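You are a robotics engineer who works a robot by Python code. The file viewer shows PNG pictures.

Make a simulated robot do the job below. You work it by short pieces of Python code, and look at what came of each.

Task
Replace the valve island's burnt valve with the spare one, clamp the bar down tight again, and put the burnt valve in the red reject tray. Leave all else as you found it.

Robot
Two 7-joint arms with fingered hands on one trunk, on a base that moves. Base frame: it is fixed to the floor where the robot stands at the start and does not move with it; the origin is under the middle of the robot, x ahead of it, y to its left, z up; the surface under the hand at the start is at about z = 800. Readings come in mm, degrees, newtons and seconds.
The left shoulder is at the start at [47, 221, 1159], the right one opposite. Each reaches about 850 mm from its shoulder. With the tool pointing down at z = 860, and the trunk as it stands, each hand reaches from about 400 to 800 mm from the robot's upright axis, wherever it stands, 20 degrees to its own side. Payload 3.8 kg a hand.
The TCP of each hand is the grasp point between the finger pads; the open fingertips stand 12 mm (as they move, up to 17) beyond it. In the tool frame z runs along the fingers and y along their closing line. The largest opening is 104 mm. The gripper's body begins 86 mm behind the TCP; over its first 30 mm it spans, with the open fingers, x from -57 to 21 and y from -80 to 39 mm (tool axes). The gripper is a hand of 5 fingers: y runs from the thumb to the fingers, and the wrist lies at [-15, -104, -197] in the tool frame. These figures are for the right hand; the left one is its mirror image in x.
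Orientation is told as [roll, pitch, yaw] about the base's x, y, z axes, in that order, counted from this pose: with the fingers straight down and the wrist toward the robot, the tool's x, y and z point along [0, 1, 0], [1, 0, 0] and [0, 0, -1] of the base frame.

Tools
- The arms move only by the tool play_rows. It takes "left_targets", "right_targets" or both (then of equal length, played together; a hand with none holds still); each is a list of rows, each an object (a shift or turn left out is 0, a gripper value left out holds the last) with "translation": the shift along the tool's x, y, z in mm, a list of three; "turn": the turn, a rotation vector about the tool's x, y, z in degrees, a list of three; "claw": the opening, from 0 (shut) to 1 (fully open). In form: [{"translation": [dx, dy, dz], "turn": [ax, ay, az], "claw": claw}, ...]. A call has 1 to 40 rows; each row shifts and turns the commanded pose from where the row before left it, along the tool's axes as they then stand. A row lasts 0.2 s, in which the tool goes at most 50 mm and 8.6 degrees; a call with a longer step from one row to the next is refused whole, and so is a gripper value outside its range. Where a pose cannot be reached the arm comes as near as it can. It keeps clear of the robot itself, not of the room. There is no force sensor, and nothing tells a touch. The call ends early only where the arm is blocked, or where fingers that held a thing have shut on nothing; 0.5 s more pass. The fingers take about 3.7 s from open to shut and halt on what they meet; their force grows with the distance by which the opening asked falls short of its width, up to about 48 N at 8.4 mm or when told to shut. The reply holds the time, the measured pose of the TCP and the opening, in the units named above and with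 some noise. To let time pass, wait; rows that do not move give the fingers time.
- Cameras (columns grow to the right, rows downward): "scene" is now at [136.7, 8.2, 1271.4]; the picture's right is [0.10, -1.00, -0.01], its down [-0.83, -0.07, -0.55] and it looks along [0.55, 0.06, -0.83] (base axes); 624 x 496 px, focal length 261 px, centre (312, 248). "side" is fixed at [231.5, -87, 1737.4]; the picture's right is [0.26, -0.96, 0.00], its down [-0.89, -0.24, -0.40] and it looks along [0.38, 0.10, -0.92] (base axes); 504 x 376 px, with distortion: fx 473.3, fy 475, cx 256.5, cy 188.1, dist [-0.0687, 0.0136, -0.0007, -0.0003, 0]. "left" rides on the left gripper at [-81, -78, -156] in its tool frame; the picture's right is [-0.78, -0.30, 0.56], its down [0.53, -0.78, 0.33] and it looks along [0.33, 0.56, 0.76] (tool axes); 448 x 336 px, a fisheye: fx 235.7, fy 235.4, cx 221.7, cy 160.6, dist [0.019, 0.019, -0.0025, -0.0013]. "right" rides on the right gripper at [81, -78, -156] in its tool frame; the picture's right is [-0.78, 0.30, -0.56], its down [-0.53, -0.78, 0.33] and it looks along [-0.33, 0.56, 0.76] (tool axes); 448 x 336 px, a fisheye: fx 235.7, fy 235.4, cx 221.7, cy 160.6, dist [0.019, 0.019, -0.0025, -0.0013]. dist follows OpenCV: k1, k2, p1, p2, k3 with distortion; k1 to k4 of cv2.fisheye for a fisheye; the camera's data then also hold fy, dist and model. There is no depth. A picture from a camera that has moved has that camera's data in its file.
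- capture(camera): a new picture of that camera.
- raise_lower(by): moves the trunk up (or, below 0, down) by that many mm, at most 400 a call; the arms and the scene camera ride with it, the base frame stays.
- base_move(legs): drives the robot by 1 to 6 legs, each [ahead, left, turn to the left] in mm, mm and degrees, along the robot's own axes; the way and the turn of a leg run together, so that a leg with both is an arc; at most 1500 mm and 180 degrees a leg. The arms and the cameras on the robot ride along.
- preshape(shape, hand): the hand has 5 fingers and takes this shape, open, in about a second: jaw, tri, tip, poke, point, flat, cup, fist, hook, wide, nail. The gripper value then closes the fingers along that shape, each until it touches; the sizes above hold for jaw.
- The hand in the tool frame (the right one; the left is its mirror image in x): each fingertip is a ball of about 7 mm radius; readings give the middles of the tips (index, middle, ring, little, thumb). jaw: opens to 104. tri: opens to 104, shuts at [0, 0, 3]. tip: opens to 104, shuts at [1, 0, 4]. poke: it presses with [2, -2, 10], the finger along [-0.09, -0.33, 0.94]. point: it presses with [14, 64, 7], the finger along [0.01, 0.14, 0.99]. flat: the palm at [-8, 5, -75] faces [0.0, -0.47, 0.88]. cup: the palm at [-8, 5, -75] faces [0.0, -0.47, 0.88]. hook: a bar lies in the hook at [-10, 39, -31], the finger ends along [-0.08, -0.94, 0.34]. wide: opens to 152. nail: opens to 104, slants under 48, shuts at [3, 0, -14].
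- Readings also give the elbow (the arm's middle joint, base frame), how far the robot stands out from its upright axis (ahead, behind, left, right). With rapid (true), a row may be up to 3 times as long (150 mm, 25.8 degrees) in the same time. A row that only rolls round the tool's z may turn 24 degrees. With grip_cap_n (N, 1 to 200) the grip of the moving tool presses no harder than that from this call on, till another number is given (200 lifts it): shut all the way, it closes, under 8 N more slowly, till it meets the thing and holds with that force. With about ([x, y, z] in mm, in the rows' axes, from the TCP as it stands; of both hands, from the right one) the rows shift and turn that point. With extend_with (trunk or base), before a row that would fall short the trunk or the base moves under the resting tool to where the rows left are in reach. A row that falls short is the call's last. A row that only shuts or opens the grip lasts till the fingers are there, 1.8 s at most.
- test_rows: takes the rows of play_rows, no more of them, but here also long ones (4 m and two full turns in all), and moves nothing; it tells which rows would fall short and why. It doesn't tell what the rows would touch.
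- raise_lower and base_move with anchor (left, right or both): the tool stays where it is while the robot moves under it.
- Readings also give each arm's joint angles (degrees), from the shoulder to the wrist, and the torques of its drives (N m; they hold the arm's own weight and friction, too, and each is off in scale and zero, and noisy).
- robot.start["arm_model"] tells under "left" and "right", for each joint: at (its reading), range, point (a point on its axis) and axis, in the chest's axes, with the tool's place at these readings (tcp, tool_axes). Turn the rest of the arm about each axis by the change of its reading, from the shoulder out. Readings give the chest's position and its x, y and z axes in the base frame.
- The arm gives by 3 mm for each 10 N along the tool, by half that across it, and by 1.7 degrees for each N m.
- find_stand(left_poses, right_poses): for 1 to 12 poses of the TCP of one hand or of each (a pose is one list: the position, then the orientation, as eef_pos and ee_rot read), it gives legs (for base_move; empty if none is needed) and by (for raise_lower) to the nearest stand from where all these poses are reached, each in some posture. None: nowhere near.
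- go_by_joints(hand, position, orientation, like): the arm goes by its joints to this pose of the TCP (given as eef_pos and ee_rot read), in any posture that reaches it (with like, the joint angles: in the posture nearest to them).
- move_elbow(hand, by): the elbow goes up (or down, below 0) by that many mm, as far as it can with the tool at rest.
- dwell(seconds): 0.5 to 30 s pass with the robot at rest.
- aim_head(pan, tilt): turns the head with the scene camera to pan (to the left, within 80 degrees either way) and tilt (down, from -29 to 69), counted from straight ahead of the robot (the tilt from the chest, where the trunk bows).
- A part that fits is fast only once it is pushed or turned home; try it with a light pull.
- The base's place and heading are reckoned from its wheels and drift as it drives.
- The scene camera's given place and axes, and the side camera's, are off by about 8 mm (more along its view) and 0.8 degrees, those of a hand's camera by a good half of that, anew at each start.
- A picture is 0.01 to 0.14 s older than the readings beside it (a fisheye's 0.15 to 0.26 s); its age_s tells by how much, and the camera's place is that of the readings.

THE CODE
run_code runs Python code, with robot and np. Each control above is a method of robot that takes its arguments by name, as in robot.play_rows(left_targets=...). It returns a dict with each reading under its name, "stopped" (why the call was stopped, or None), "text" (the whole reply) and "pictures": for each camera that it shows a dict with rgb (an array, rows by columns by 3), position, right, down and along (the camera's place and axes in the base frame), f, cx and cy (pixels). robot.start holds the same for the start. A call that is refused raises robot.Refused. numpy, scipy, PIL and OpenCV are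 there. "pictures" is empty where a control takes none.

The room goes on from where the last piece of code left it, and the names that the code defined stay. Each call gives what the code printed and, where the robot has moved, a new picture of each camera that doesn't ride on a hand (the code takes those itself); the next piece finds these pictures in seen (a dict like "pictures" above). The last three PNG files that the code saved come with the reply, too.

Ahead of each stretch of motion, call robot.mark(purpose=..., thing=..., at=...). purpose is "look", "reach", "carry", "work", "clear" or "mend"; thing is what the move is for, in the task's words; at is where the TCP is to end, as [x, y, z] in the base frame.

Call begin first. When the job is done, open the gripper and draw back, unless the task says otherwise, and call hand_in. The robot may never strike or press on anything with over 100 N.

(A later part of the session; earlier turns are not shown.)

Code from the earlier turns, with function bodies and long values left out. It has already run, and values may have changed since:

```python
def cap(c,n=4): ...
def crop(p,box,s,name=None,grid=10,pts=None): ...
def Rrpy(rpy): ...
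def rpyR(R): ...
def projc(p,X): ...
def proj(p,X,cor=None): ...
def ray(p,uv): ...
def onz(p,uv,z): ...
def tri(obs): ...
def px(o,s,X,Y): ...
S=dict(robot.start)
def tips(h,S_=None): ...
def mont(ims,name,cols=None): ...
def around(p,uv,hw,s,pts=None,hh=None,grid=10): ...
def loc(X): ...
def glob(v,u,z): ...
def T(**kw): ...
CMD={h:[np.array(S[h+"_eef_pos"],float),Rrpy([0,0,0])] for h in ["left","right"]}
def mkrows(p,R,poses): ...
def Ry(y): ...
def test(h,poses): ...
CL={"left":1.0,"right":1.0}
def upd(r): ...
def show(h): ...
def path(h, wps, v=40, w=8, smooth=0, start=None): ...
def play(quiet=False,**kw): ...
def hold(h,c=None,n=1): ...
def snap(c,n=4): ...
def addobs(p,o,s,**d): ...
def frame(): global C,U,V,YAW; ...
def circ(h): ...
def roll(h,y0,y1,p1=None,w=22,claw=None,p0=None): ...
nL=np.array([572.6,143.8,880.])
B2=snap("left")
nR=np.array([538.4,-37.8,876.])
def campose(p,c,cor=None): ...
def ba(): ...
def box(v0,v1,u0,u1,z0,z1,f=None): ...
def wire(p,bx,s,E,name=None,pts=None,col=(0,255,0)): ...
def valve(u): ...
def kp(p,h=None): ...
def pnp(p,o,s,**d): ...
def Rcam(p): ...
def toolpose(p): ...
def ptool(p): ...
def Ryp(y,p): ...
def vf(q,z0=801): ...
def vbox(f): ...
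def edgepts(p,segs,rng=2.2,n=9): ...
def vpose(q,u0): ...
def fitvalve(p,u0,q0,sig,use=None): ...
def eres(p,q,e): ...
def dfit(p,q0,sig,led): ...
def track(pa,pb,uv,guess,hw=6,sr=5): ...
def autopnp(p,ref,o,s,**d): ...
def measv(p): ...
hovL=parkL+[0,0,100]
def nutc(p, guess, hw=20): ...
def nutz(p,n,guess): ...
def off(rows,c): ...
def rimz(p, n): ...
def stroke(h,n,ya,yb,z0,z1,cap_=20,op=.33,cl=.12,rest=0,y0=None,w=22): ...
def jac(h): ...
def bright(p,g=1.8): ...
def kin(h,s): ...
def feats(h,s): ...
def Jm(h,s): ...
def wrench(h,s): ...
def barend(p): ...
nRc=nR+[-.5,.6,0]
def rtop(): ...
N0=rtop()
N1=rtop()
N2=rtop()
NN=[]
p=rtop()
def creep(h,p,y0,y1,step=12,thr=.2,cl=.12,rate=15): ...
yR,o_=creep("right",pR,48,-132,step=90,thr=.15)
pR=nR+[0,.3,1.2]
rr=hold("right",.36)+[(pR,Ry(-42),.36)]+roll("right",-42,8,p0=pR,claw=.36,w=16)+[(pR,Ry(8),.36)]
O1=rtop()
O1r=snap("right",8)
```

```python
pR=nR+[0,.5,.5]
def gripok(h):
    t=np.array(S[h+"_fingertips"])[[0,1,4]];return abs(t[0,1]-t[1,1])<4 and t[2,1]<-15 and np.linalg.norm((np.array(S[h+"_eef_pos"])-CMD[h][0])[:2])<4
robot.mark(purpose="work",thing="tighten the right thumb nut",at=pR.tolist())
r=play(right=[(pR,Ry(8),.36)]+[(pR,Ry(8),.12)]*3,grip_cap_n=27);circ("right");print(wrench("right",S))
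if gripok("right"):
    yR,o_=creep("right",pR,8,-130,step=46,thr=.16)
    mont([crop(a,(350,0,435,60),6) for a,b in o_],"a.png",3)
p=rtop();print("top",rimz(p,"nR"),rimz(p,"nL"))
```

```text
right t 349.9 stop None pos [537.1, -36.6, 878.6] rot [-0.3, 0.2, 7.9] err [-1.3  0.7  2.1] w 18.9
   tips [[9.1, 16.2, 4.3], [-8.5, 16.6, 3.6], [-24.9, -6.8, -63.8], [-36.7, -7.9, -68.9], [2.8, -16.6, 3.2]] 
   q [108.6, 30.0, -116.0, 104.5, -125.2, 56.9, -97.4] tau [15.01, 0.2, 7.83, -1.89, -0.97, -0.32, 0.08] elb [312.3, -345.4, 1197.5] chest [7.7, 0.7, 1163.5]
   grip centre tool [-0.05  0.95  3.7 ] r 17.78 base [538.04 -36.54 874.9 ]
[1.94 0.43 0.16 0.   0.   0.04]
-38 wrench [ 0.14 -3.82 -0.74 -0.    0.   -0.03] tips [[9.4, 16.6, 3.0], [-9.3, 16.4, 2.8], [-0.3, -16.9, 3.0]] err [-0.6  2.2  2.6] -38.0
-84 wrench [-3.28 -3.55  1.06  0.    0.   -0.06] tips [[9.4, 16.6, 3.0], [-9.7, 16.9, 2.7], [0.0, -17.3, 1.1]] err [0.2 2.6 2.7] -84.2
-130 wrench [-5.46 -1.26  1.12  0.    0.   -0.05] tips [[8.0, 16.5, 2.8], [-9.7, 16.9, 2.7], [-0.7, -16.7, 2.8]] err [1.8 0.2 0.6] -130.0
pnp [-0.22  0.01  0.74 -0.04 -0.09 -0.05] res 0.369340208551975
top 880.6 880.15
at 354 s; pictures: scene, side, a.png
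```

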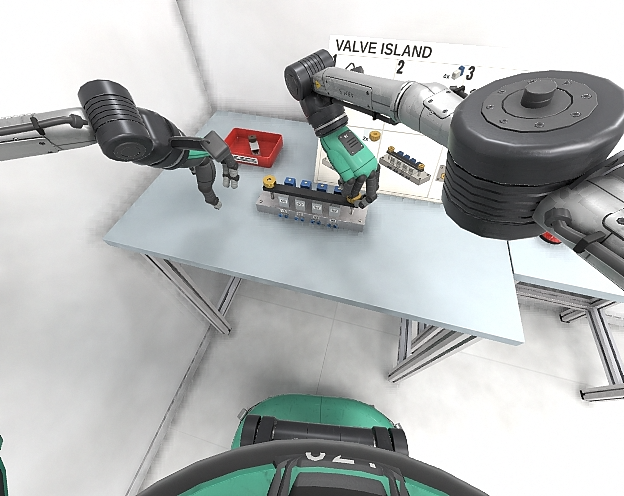

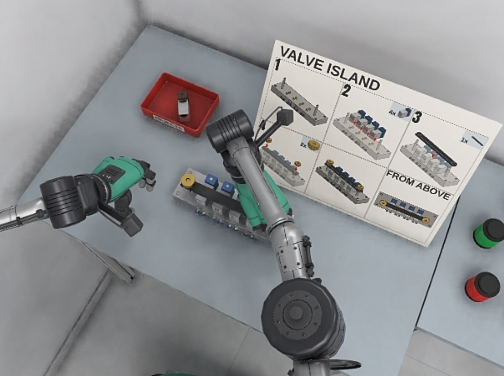

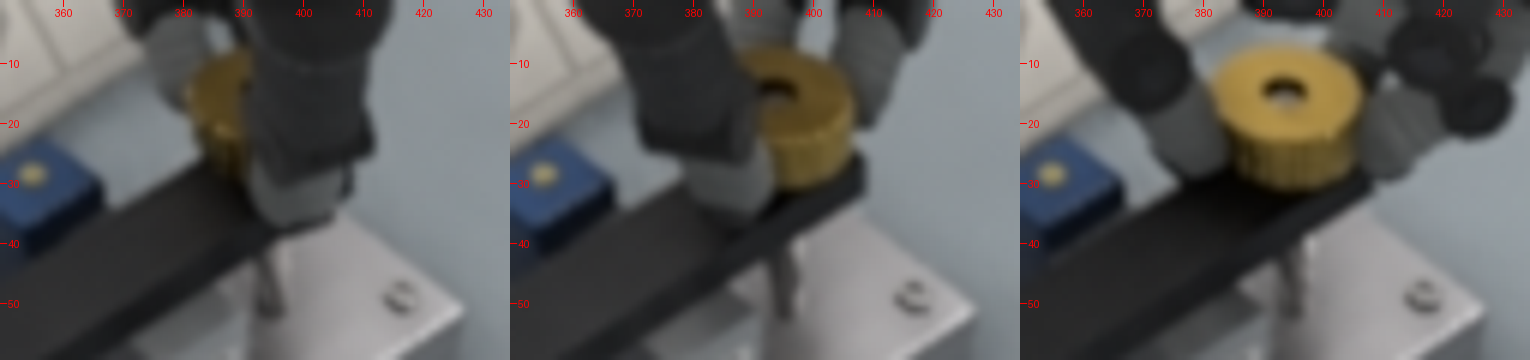

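```python
rr=hold("right",.36)+roll("right",-130,8,claw=.36)+[(pR,Ry(8),.36)]+[(pR,Ry(8),.12)]*3
r=play(right=rr,grip_cap_n=30);circ("right");print(wrench("right",S))
if gripok("right"):
    yR,o_=creep("right",pR,8,-130,step=30,thr=.16)
    mont([crop(a,(350,0,435,60),6) for a,b in o_],"a.png",3)
p=rtop();print("top",rimz(p,"nR"),rimz(p,"nL"))
```

```text
right t 358.9 stop None pos [537.9, -37.2, 878.1] rot [0.1, 0.1, 7.7] err [-0.5  0.1  1.6] w 18.7
   tips [[9.6, 15.5, 2.7], [-7.6, 16.2, 3.0], [-24.2, -7.4, -63.5], [-35.9, -6.9, -68.1], [0.4, -17.7, 2.0]] 
   q [107.3, 30.8, -114.8, 104.5, -125.8, 57.2, -98.1] tau [14.66, -1.78, 8.94, -1.79, -1.06, -0.7, 0.18] elb [310.8, -349.1, 1191.8] chest [7.1, -0.5, 1162.8]
   grip centre tool [0.36 0.19 2.57] r 17.89 base [538.03 -36.81 875.53]
[ 2.94  2.61 -0.28 -0.01 -0.    0.02]
-22 wrench [ 0.79 -2.42  3.24 -0.    0.   -0.04] tips [[9.0, 16.3, 3.4], [-10.3, 15.5, 2.4], [-0.7, -17.2, 1.7]] err [0.1 2.1 1.3] -21.8
-52 wrench [-0.7  -3.22  3.91 -0.    0.   -0.19] tips [[8.9, 15.1, 2.6], [-10.2, 16.8, 3.6], [-4.1, -17.1, 2.1]] err [0.3 2.8 1.4] -51.6
pnp [-0.58  0.03  0.31 -0.02 -0.09 -0.04] res 0.3263121672575835
top 880.05 880.5
at 361 s; pictures: scene, side, a.png
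```

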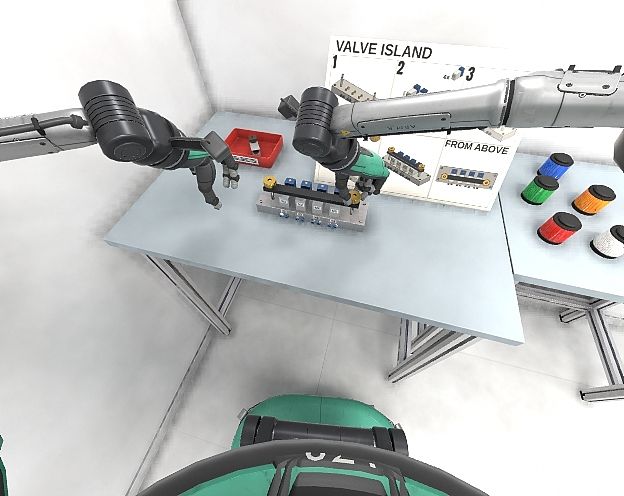

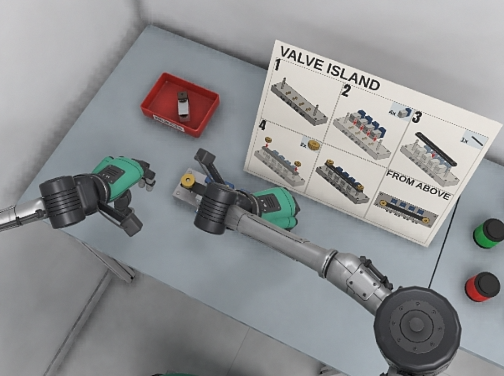

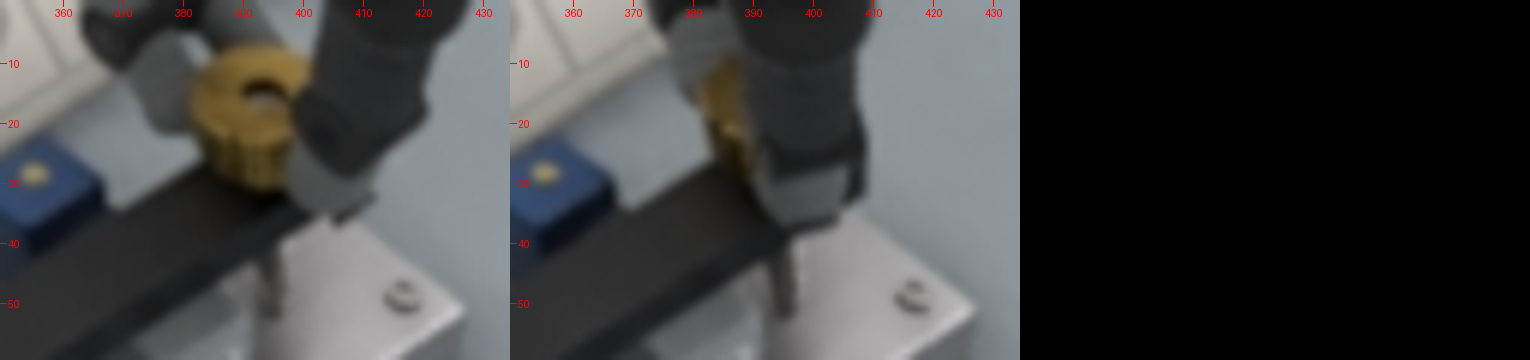

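```python
prev=(snap("left",8),snap("right",8))
yR,o_=creep("right",pR,-52,-88,step=12,thr=.4,rate=12)
mont([crop(bright(b,1.5),(190,172,245,227),8) for a,b in [prev]+o_],"a.png",4)
p=rtop();print("top",rimz(p,"nR"),rimz(p,"nL"))
wire(p,(235,0,435,170),7,box(-10,10,-106,106,856.5,866.3),"b.png")
```

```text
-64 wrench [ 0.73 -2.44  3.05  0.    0.   -0.2 ] tips [[10.4, 14.8, 2.8], [-8.2, 15.3, 3.0], [-4.1, -17.1, 2.1]] err [0.1 1.1 2. ] -63.7
-76 wrench [ 6.64  0.92  1.54  0.01  0.   -0.26] tips [[7.5, 15.6, 2.7], [-8.4, 13.6, 3.5], [-4.1, -17.1, 2.1]] err [-2.2 -0.3  2.6] -75.6
-88 wrench [13.55  2.15  1.2  -0.   -0.01 -0.25] tips [[9.8, 17.3, 3.7], [-8.8, 11.8, 2.0], [-4.2, -15.5, 2.2]] err [-5.6  0.6  2.4] -87.4
pnp [-0.59  0.21 -0.12 -0.   -0.08  0.01] res 0.4382481212689484
top 881.05 880.65
at 364 s; pictures: scene, side, a.png, b.png
```

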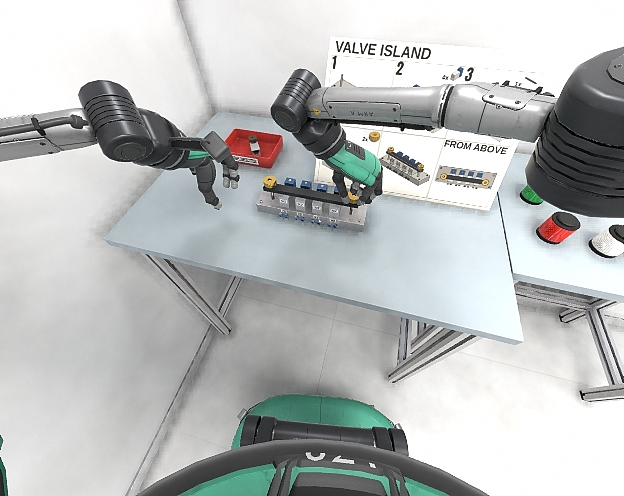

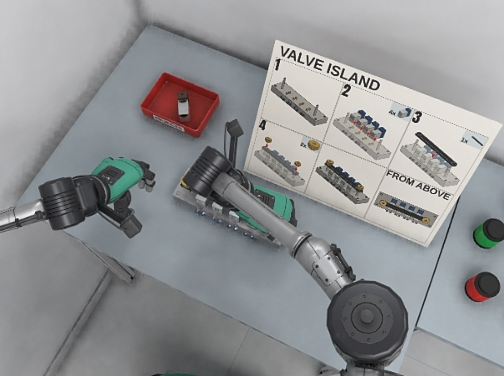

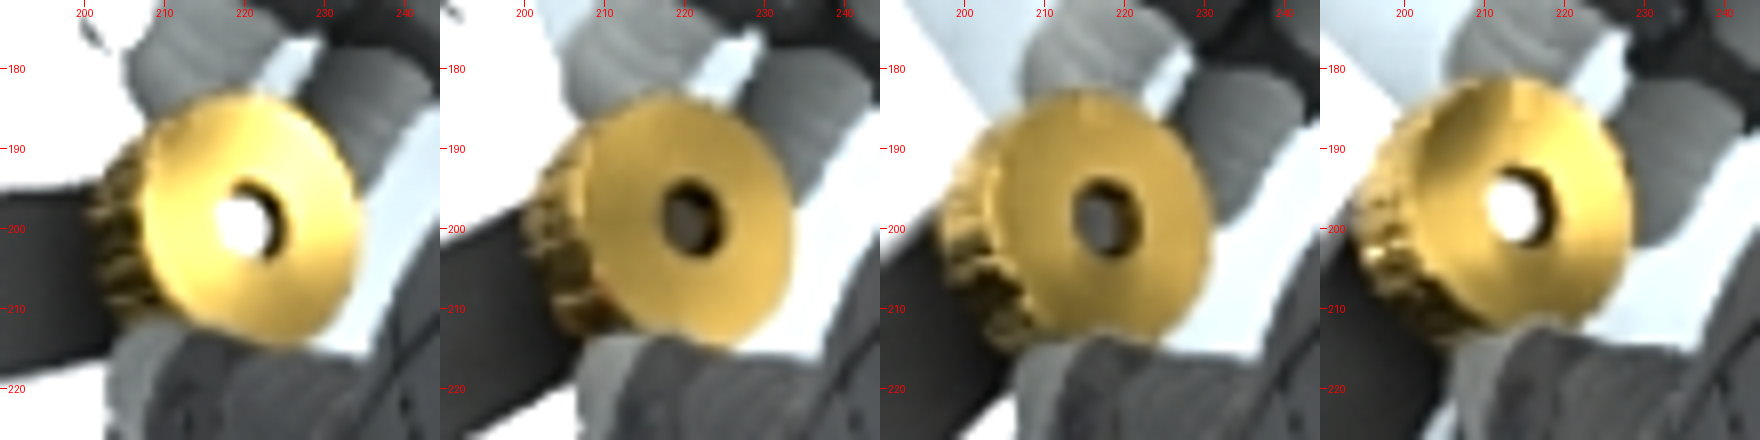

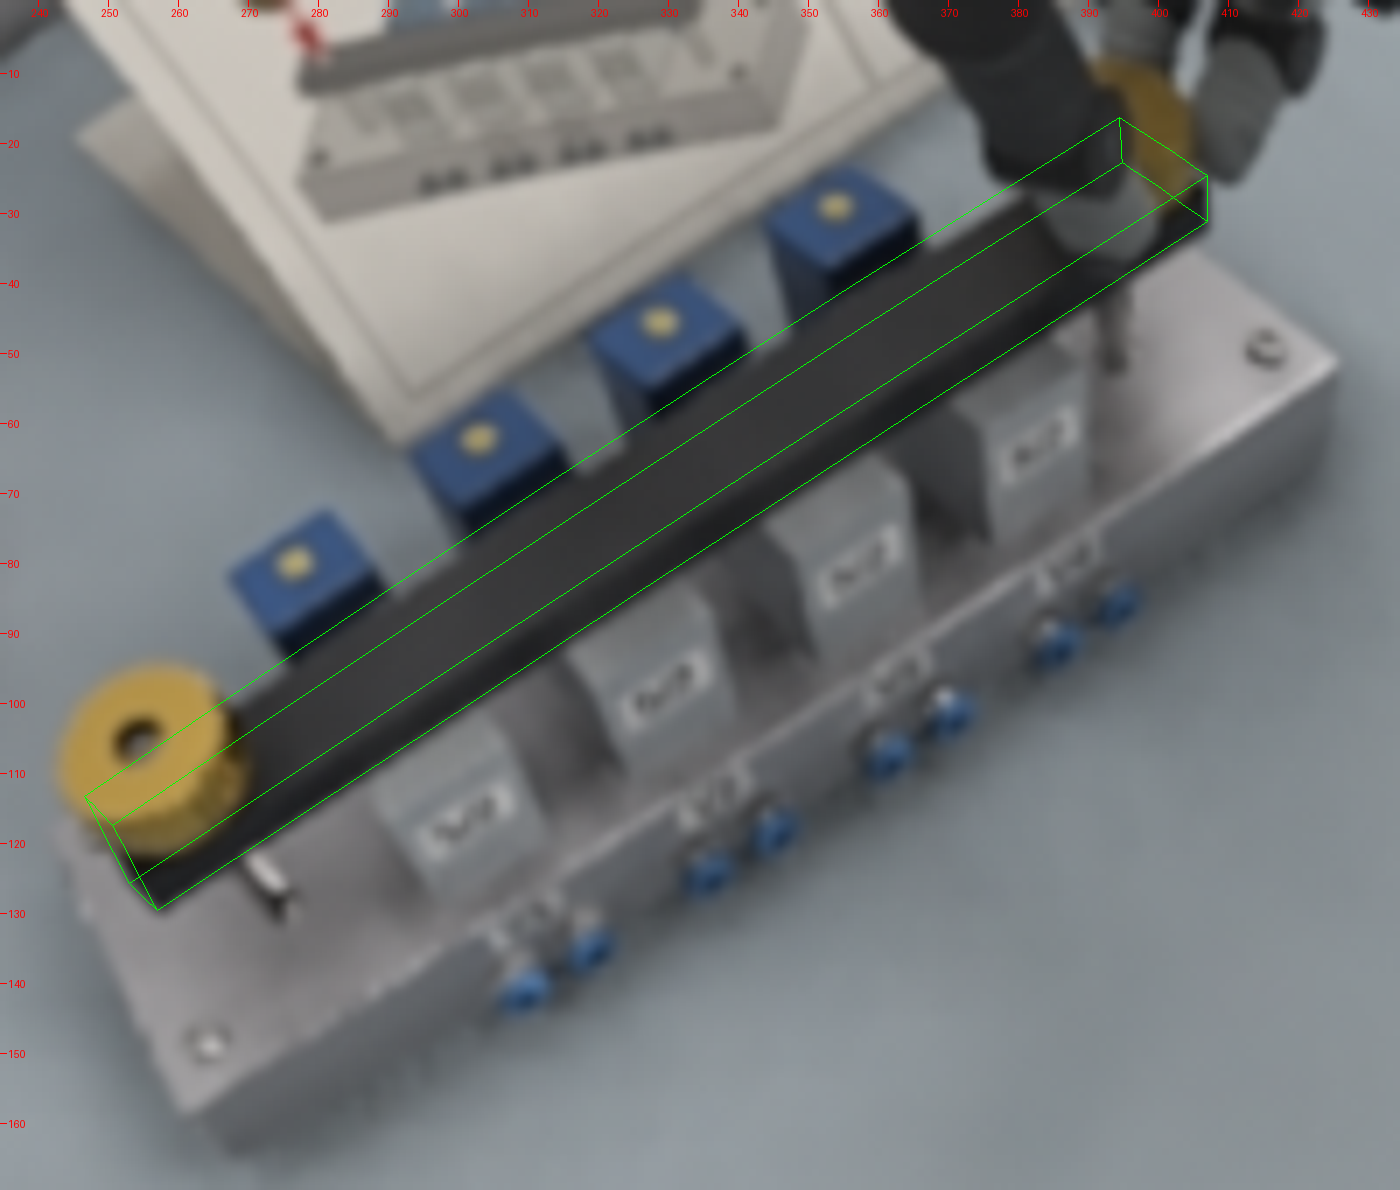

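```python
restR=np.array([470.,-135,925])
robot.mark(purpose="clear",thing="right thumb nut",at=restR.tolist())
rr=hold("right",.45);rr+=path("right",[(pR+[0,0,30],Ry(-84),.45)],v=15,start=rr[-1])
rr+=path("right",[(restR,Ry(10),.6)],v=24,start=rr[-1])
t_=test("right",rr).split("\n")[0];print(t_)
r=play(right=rr)
pL=nL+[0,.1,2.2]
robot.mark(purpose="reach",thing="left thumb nut",at=pL.tolist())
ll=path("left",[(pL+[0,0,30],Ry(8),.42),(pL,Ry(8),.42)],v=16,smooth=.5);ll+=[ll[-1]]
r=play(left=ll)
Q0=snap("left",8);Q0r=snap("right",8)
r=play(left=hold("left",.12,3),grip_cap_n=30);circ("left");print(wrench("left",S))
robot.mark(purpose="work",thing="tighten the left thumb nut",at=pL.tolist())
prev=(snap("left",8),snap("right",8))
if gripok("left"):
    yL,o_=creep("left",pL,8,-72,step=20,thr=.17)
    mont([crop(bright(a,1.5),(190,170,245,225),8) for a,b in [prev]+o_],"a.png",4)
crop(o_[-1][1],(50,0,230,190),6,"b.png")
```

```text
every row is in reach
right t 368.5 stop None pos [470.8, -133.0, 927.5] rot [-0.2, 0.1, 10.2] err [0.8 2.  2.5] w 61.8
   tips [[9.1, 37.7, 3.9], [-9.3, 38.5, 3.9], [-24.5, -7.9, -55.2], [-35.8, -9.0, -61.0], [0.4, -39.7, 2.5]] 
   q [117.4, 56.4, -117.5, 127.4, -124.1, 59.1, -107.4] tau [10.99, -1.52, 7.28, -0.77, -0.55, -0.26, 0.1] elb [223.4, -451.7, 1208.8] chest [7.7, 0.8, 1163.5]
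left t 371.0 stop None pos [572.3, 144.6, 876.8] rot [0.0, 0.2, 8.0] err [-0.3  0.7 -5.4] w 43.7
   tips [[-7.7, 28.8, 3.9], [9.5, 29.0, 3.7], [25.1, -6.8, -54.7], [36.7, -8.9, -61.7], [0.2, -30.4, 3.3]] 
   q [94.7, 44.3, -100.3, 102.4, 48.7, -67.0, 78.1] tau [20.81, 0.7, 11.11, 0.86, -1.0, 0.14, 0.12] elb [278.8, 403.4, 1143.8] chest [7.6, 0.6, 1163.6]
left t 372.8 stop None pos [571.8, 144.6, 876.6] rot [-0.1, 0.2, 8.0] err [-0.8  0.7 -5.6] w 17.1
   tips [[-8.4, 16.1, 3.8], [10.0, 15.7, 2.6], [24.7, -7.2, -62.6], [36.2, -6.3, -67.8], [0.1, -18.1, 3.3]] 
   q [94.7, 44.3, -100.3, 102.5, 48.6, -66.9, 78.1] tau [22.58, 0.37, 12.36, -0.17, -1.45, 0.04, 0.11] elb [278.8, 403.4, 1143.8] chest [7.4, 0.6, 1163.6]
   grip centre tool [0.46 0.15 3.23] r 18.25 base [571.87 145.07 873.37]
[ 1.95  0.84  1.44  0.   -0.    0.01]
-12 wrench [ 2.98 -4.45  1.3   0.    0.   -0.19] tips [[-9.4, 15.2, 4.7], [9.6, 13.0, 2.9], [-3.7, -19.1, 3.3]] err [ 0.3  2.4 -5.4] -11.7
at 374 s; pictures: scene, side, a.png, b.png
```

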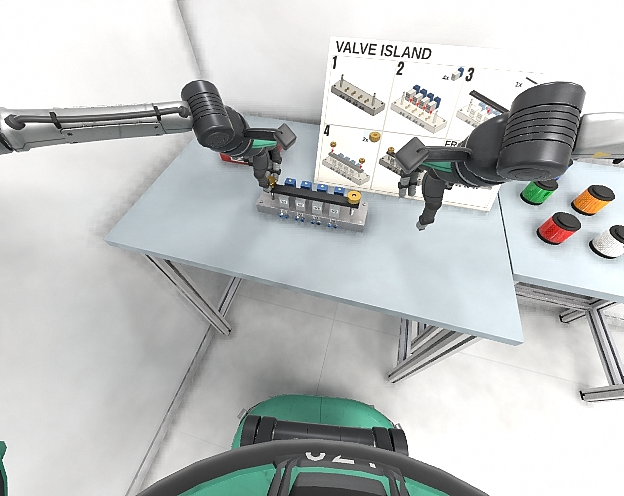

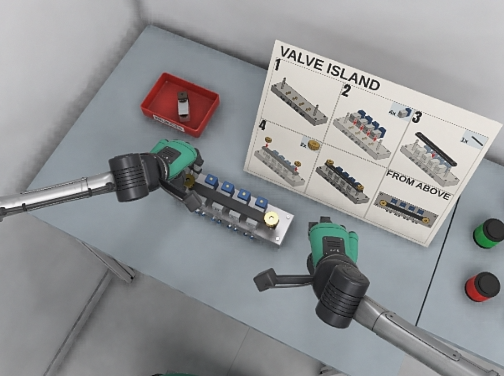

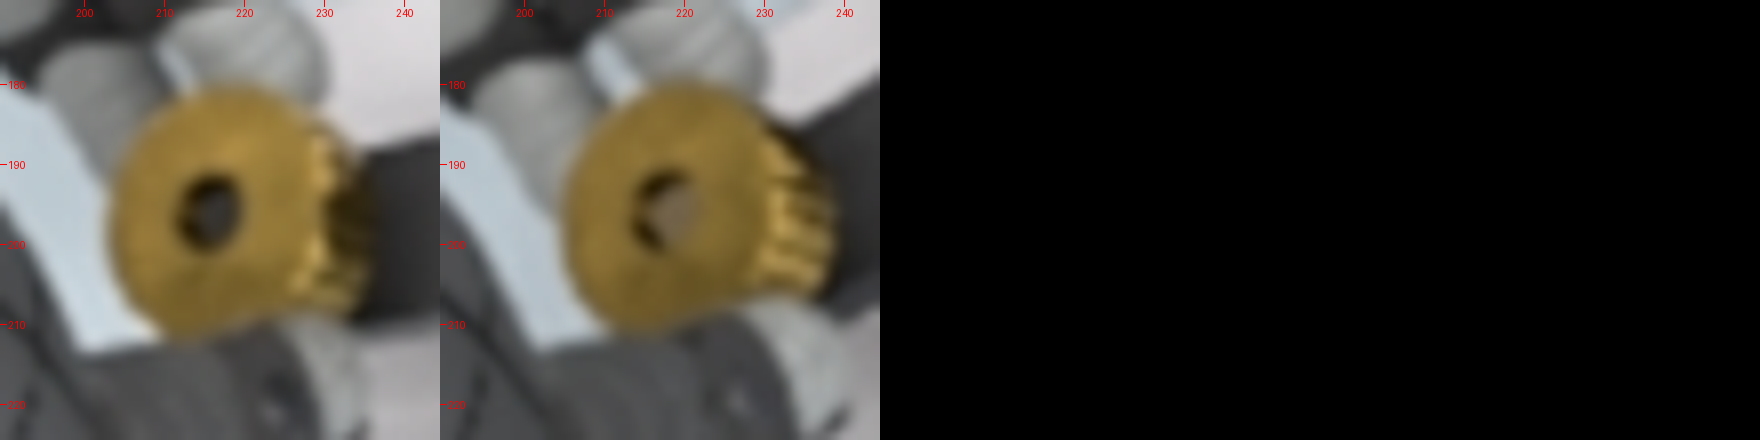

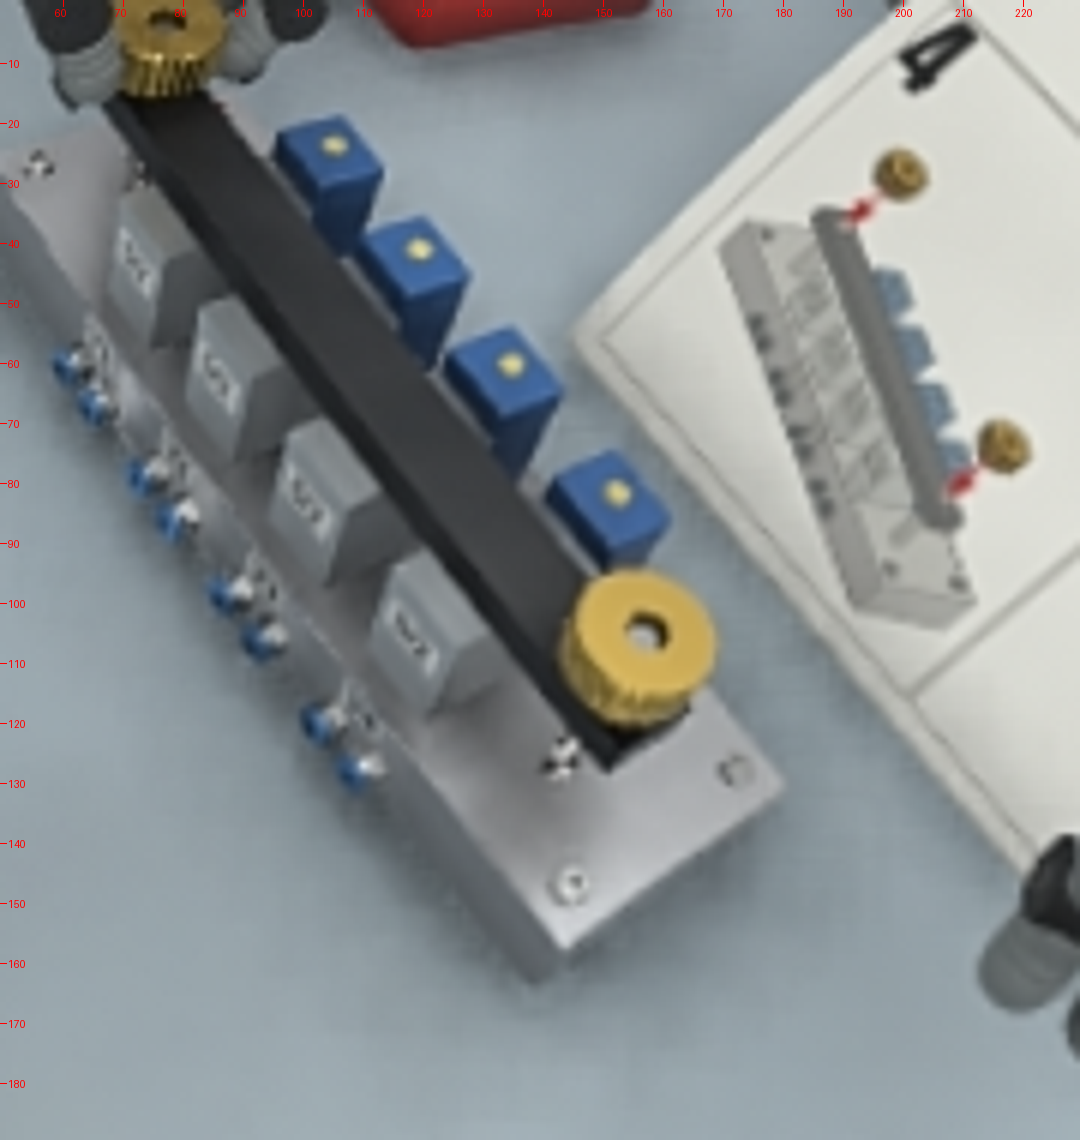

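```python
import inspect
print(CMD, CL)
print(pL, hovL)
print(wrench("left",S))
```

```text
{'left': [array([572.6, 143.9, 882.2]), array([[ 0.21,  0.98,  0.  ],
       [ 0.98, -0.21,  0.  ],
       [ 0.  ,  0.  , -1.  ]])], 'right': [array([ 470., -135.,  925.]), array([[-0.17,  0.98,  0.  ],
       [ 0.98,  0.17,  0.  ],
       [ 0.  ,  0.  , -1.  ]])]} {'left': 0.12, 'right': np.float64(0.6)}
[572.6 143.9 882.2] [500.64 216.83 911.  ]
[ 2.98 -4.45  1.3   0.    0.   -0.19]
at 374 s; pictures: none, as the robot has not moved
```

```python
robot.mark(purpose="work",thing="left thumb nut of the clamp bar",at=[float(x) for x in pL])
yL,o_=creep("left",pL,-12,-36,step=12,thr=.4,rate=12)
print(yL)
```

```text
-24 wrench [ 3.42 -3.48  3.34  0.   -0.   -0.22] tips [[-8.0, 16.0, 3.8], [9.1, 13.8, 3.6], [-3.2, -19.6, 3.0]] err [ 0.5  1.8 -4.6] -23.6
-36 wrench [ 0.97 -3.99  2.27  0.    0.   -0.32] tips [[-8.0, 16.0, 3.8], [9.1, 13.8, 3.6], [-3.2, -19.6, 3.0]] err [ 0.7  1.7 -4.7] -35.8
-36
at 376 s; pictures: scene, side
```

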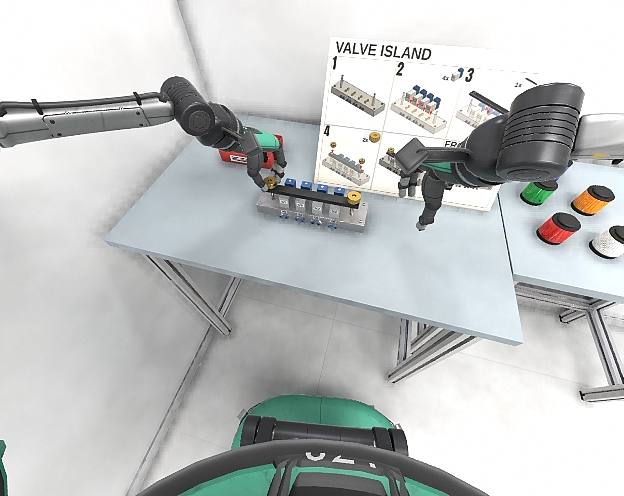

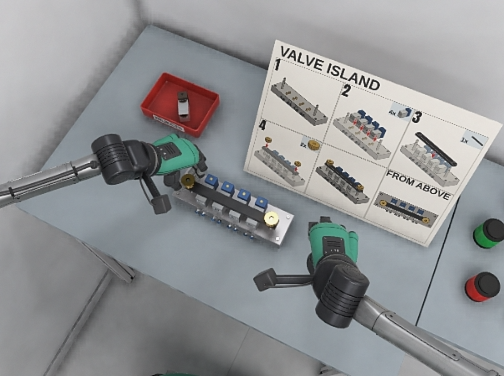

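```python
ims=[crop(o[0],(120,80,320,240),4) for o in o_]+[crop(o[1],(50,0,250,160),4) for o in o_]
mont(ims,"a.png",cols=2)
ws=[]
print(wrench("left",S))
```

```text
[ 0.97 -3.99  2.27  0.    0.   -0.32]
at 376 s; pictures: a.png
```

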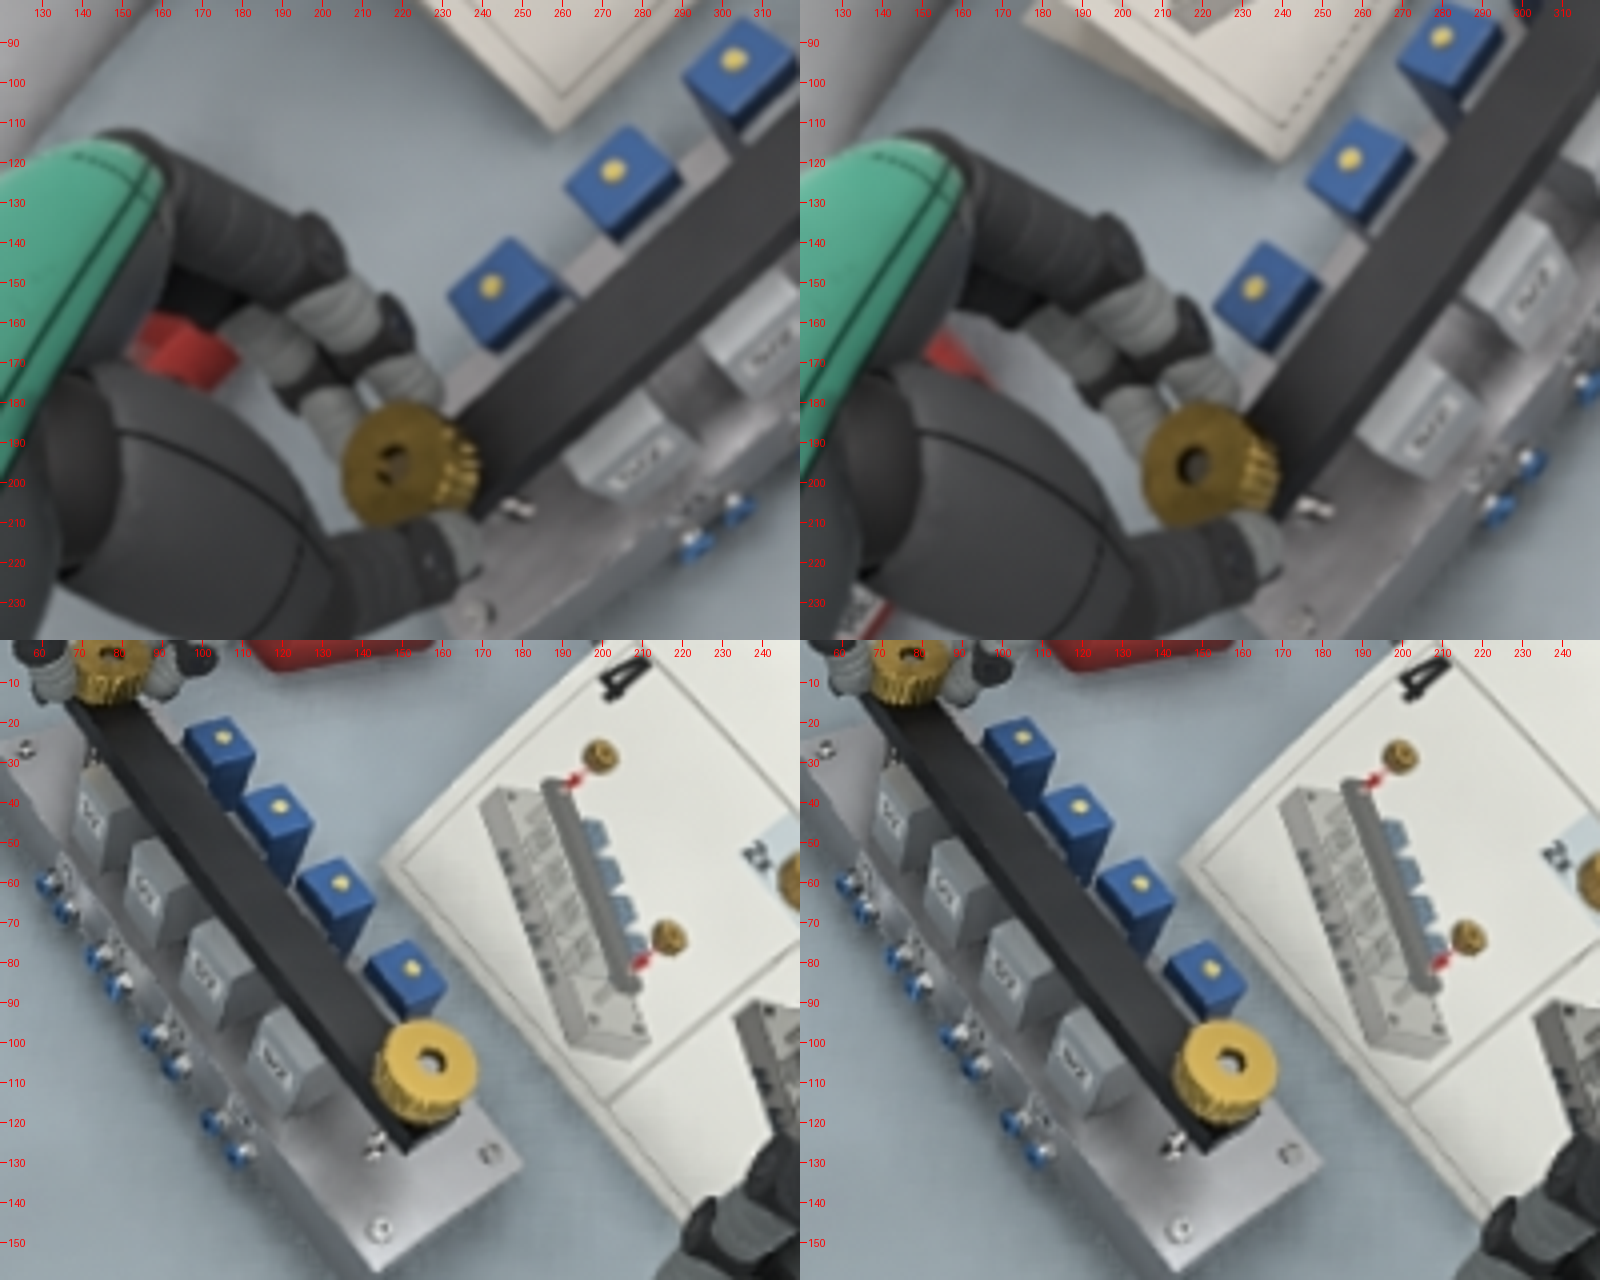

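```python
ims=[crop(o[1],(56,0,100,26),18) for o in o_]+[crop(o[0],(200,172,244,216),18) for o in o_]
mont(ims,"a.png",cols=2)
```

```text
at 376 s; pictures: a.png
```

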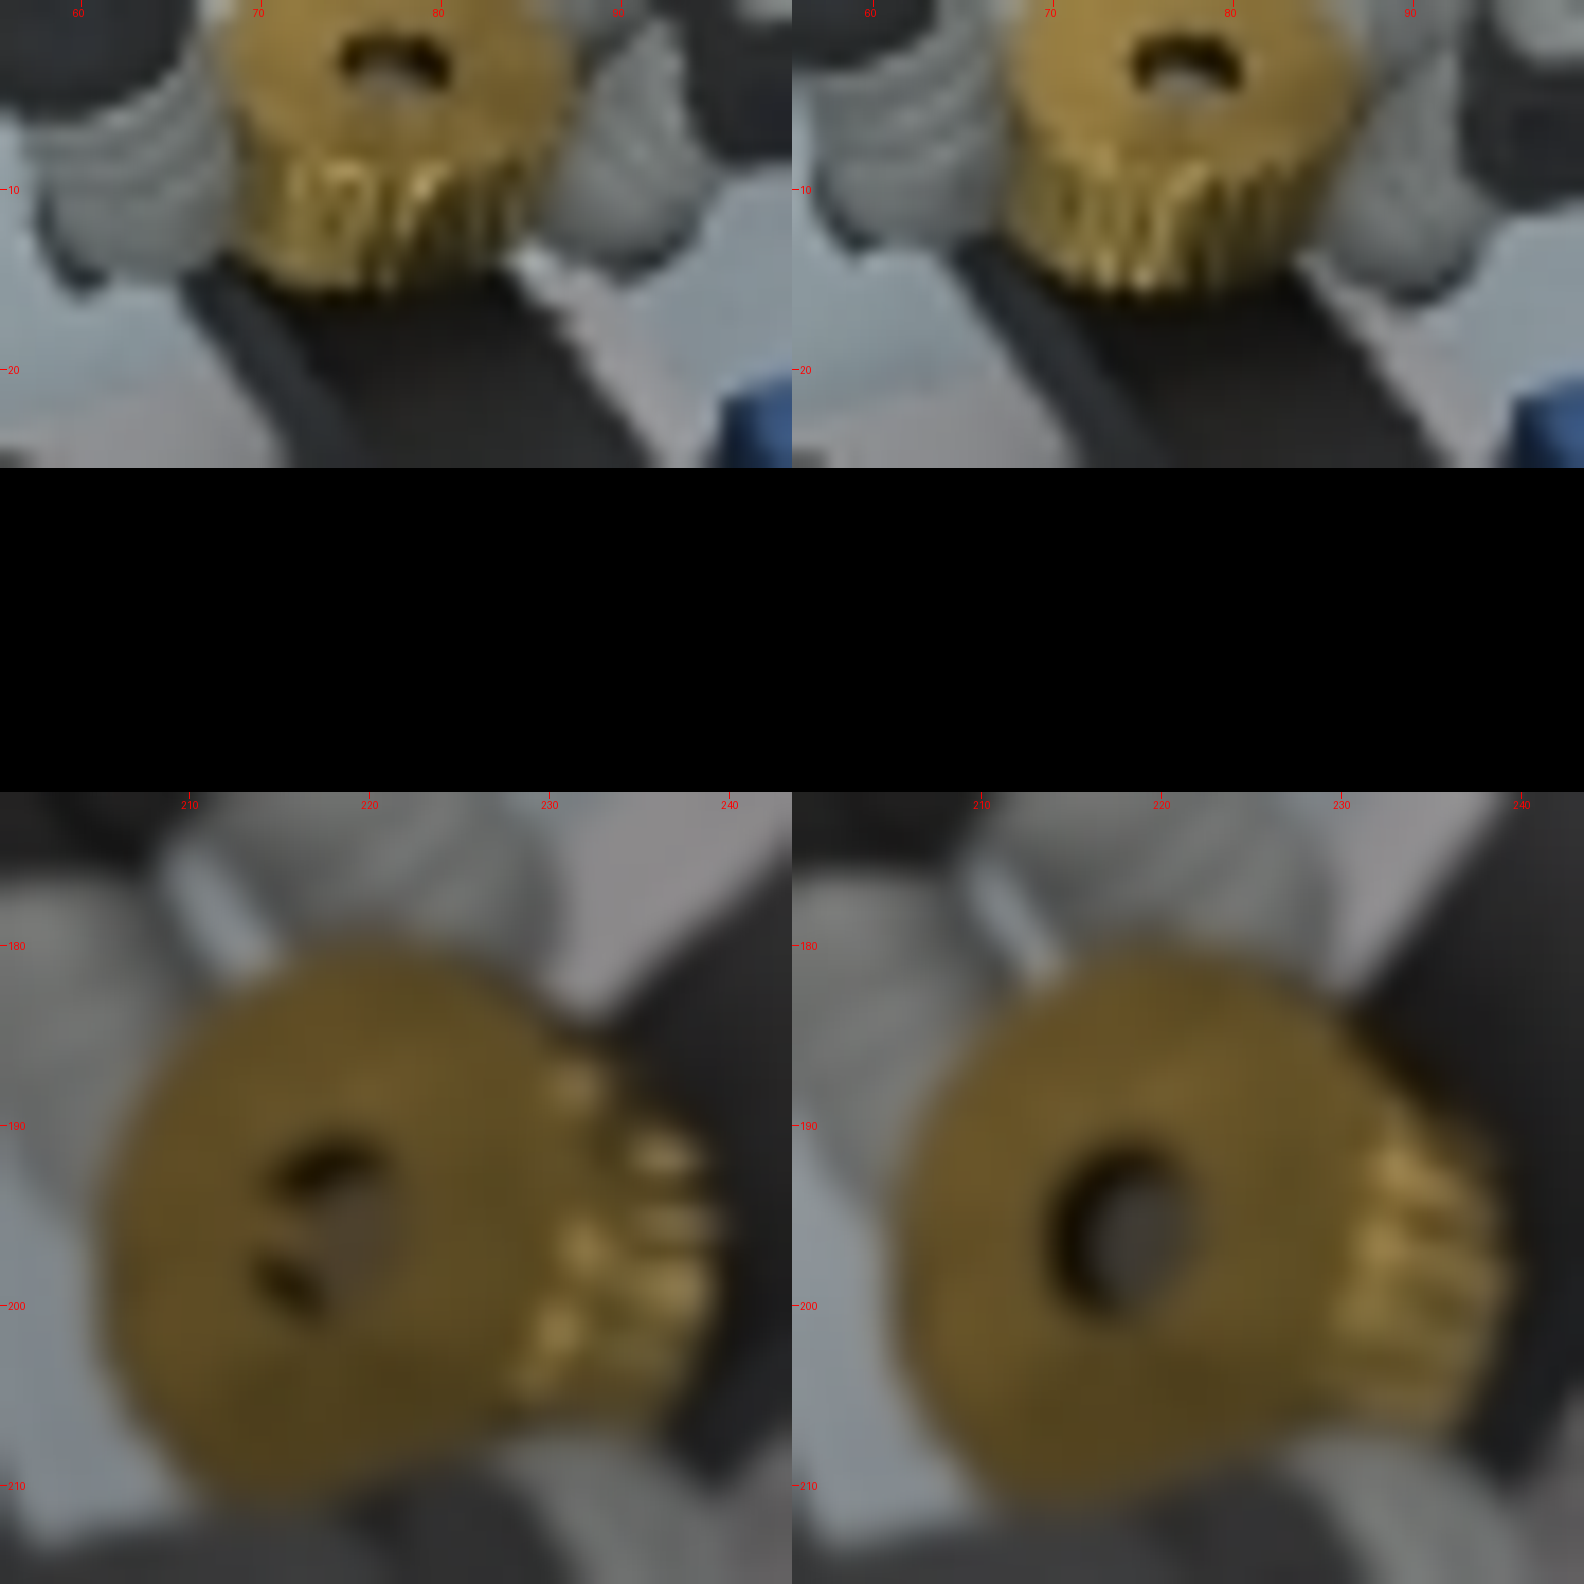

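```python
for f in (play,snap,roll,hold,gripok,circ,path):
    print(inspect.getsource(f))
r=robot.capture(camera="right"); print(r.keys())
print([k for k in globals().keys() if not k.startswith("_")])
```

```text
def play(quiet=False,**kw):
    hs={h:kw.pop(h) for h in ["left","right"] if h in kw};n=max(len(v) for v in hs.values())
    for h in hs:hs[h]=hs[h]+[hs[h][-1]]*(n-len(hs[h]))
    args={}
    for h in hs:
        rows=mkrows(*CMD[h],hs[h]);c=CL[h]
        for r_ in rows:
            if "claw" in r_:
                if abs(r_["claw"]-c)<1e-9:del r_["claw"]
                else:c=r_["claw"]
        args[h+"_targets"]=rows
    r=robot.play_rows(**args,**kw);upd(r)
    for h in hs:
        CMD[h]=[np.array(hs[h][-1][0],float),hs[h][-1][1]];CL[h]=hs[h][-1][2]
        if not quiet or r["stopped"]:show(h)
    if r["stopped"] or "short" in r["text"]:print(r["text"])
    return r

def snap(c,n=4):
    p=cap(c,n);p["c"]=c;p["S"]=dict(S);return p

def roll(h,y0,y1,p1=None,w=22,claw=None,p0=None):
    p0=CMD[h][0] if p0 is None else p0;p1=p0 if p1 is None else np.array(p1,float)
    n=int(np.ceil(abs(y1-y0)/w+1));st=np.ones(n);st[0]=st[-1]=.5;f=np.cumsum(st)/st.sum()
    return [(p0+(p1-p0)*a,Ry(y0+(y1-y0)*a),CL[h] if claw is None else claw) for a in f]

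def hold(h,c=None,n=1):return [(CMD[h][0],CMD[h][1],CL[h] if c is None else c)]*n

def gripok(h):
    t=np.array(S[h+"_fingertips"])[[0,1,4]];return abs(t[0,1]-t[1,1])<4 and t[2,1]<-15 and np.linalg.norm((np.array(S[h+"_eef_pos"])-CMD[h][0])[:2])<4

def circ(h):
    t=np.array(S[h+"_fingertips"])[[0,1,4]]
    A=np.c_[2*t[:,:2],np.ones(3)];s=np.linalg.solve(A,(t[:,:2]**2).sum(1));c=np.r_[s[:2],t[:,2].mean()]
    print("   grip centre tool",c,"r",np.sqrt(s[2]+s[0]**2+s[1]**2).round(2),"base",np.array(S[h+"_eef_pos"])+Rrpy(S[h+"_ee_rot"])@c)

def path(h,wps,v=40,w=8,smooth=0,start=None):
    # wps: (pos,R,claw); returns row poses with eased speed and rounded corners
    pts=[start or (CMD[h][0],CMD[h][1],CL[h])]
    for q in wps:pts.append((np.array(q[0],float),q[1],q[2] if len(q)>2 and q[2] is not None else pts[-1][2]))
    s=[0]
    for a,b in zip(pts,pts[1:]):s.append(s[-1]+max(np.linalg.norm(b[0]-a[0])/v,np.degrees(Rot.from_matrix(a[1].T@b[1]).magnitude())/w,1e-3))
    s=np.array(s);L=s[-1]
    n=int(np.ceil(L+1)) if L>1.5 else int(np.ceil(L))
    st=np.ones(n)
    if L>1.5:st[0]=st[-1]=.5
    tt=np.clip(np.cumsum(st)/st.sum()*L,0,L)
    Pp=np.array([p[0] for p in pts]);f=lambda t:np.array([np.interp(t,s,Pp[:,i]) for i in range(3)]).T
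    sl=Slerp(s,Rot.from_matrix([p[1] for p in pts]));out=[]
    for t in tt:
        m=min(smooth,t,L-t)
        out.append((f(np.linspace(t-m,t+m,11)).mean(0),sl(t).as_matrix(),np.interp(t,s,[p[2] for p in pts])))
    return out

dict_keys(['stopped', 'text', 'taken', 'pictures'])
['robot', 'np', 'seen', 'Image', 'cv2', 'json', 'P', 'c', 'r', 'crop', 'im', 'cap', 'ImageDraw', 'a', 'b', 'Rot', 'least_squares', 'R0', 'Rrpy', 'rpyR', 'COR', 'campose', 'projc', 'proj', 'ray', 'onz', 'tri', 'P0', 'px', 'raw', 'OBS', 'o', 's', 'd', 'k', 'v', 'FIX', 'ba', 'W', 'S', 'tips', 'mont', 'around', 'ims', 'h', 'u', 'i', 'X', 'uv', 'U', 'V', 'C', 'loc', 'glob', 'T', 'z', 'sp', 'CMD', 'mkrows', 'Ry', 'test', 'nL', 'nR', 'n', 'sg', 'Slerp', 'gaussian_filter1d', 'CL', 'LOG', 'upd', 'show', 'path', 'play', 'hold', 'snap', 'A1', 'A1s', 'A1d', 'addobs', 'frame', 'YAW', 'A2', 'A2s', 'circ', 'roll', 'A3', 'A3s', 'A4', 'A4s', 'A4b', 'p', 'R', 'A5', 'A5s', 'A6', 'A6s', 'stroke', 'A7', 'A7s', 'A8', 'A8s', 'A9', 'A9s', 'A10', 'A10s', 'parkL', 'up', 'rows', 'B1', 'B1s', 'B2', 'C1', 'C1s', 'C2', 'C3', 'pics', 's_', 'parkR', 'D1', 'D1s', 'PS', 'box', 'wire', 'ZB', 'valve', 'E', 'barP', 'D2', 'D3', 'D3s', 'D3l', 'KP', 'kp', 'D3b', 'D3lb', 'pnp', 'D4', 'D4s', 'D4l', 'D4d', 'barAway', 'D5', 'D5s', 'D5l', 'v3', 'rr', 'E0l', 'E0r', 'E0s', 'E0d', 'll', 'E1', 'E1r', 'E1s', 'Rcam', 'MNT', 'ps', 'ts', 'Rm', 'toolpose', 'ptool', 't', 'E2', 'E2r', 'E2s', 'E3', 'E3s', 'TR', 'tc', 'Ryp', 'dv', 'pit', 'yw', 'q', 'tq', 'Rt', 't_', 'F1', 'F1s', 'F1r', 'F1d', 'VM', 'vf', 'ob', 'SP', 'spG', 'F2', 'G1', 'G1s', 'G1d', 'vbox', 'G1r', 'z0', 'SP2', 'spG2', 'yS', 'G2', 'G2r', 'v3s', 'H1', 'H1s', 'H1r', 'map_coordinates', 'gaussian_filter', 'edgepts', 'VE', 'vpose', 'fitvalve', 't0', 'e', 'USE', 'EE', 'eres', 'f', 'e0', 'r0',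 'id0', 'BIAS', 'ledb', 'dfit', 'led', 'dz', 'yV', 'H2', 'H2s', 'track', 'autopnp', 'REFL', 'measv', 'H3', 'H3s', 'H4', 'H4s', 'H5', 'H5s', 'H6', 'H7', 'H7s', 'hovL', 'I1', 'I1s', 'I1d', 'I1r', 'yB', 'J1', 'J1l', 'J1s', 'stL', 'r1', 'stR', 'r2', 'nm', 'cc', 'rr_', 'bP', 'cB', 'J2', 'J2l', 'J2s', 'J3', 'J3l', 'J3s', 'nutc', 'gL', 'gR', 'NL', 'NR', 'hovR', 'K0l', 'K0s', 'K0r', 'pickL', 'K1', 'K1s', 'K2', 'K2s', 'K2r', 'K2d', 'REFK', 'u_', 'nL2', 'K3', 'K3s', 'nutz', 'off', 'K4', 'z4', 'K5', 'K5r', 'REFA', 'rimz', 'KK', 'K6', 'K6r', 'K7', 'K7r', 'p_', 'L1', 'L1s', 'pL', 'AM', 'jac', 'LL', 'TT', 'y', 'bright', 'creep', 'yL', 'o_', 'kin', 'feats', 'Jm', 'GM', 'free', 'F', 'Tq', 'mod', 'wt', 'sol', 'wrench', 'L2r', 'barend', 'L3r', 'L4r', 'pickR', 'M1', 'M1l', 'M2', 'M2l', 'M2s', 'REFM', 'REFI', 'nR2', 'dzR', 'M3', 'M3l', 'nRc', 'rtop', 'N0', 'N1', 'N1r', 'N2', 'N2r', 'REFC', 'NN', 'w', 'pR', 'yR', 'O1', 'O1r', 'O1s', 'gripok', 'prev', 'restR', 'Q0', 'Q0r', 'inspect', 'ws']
at 376 s; pictures: none, as the robot has not moved
```

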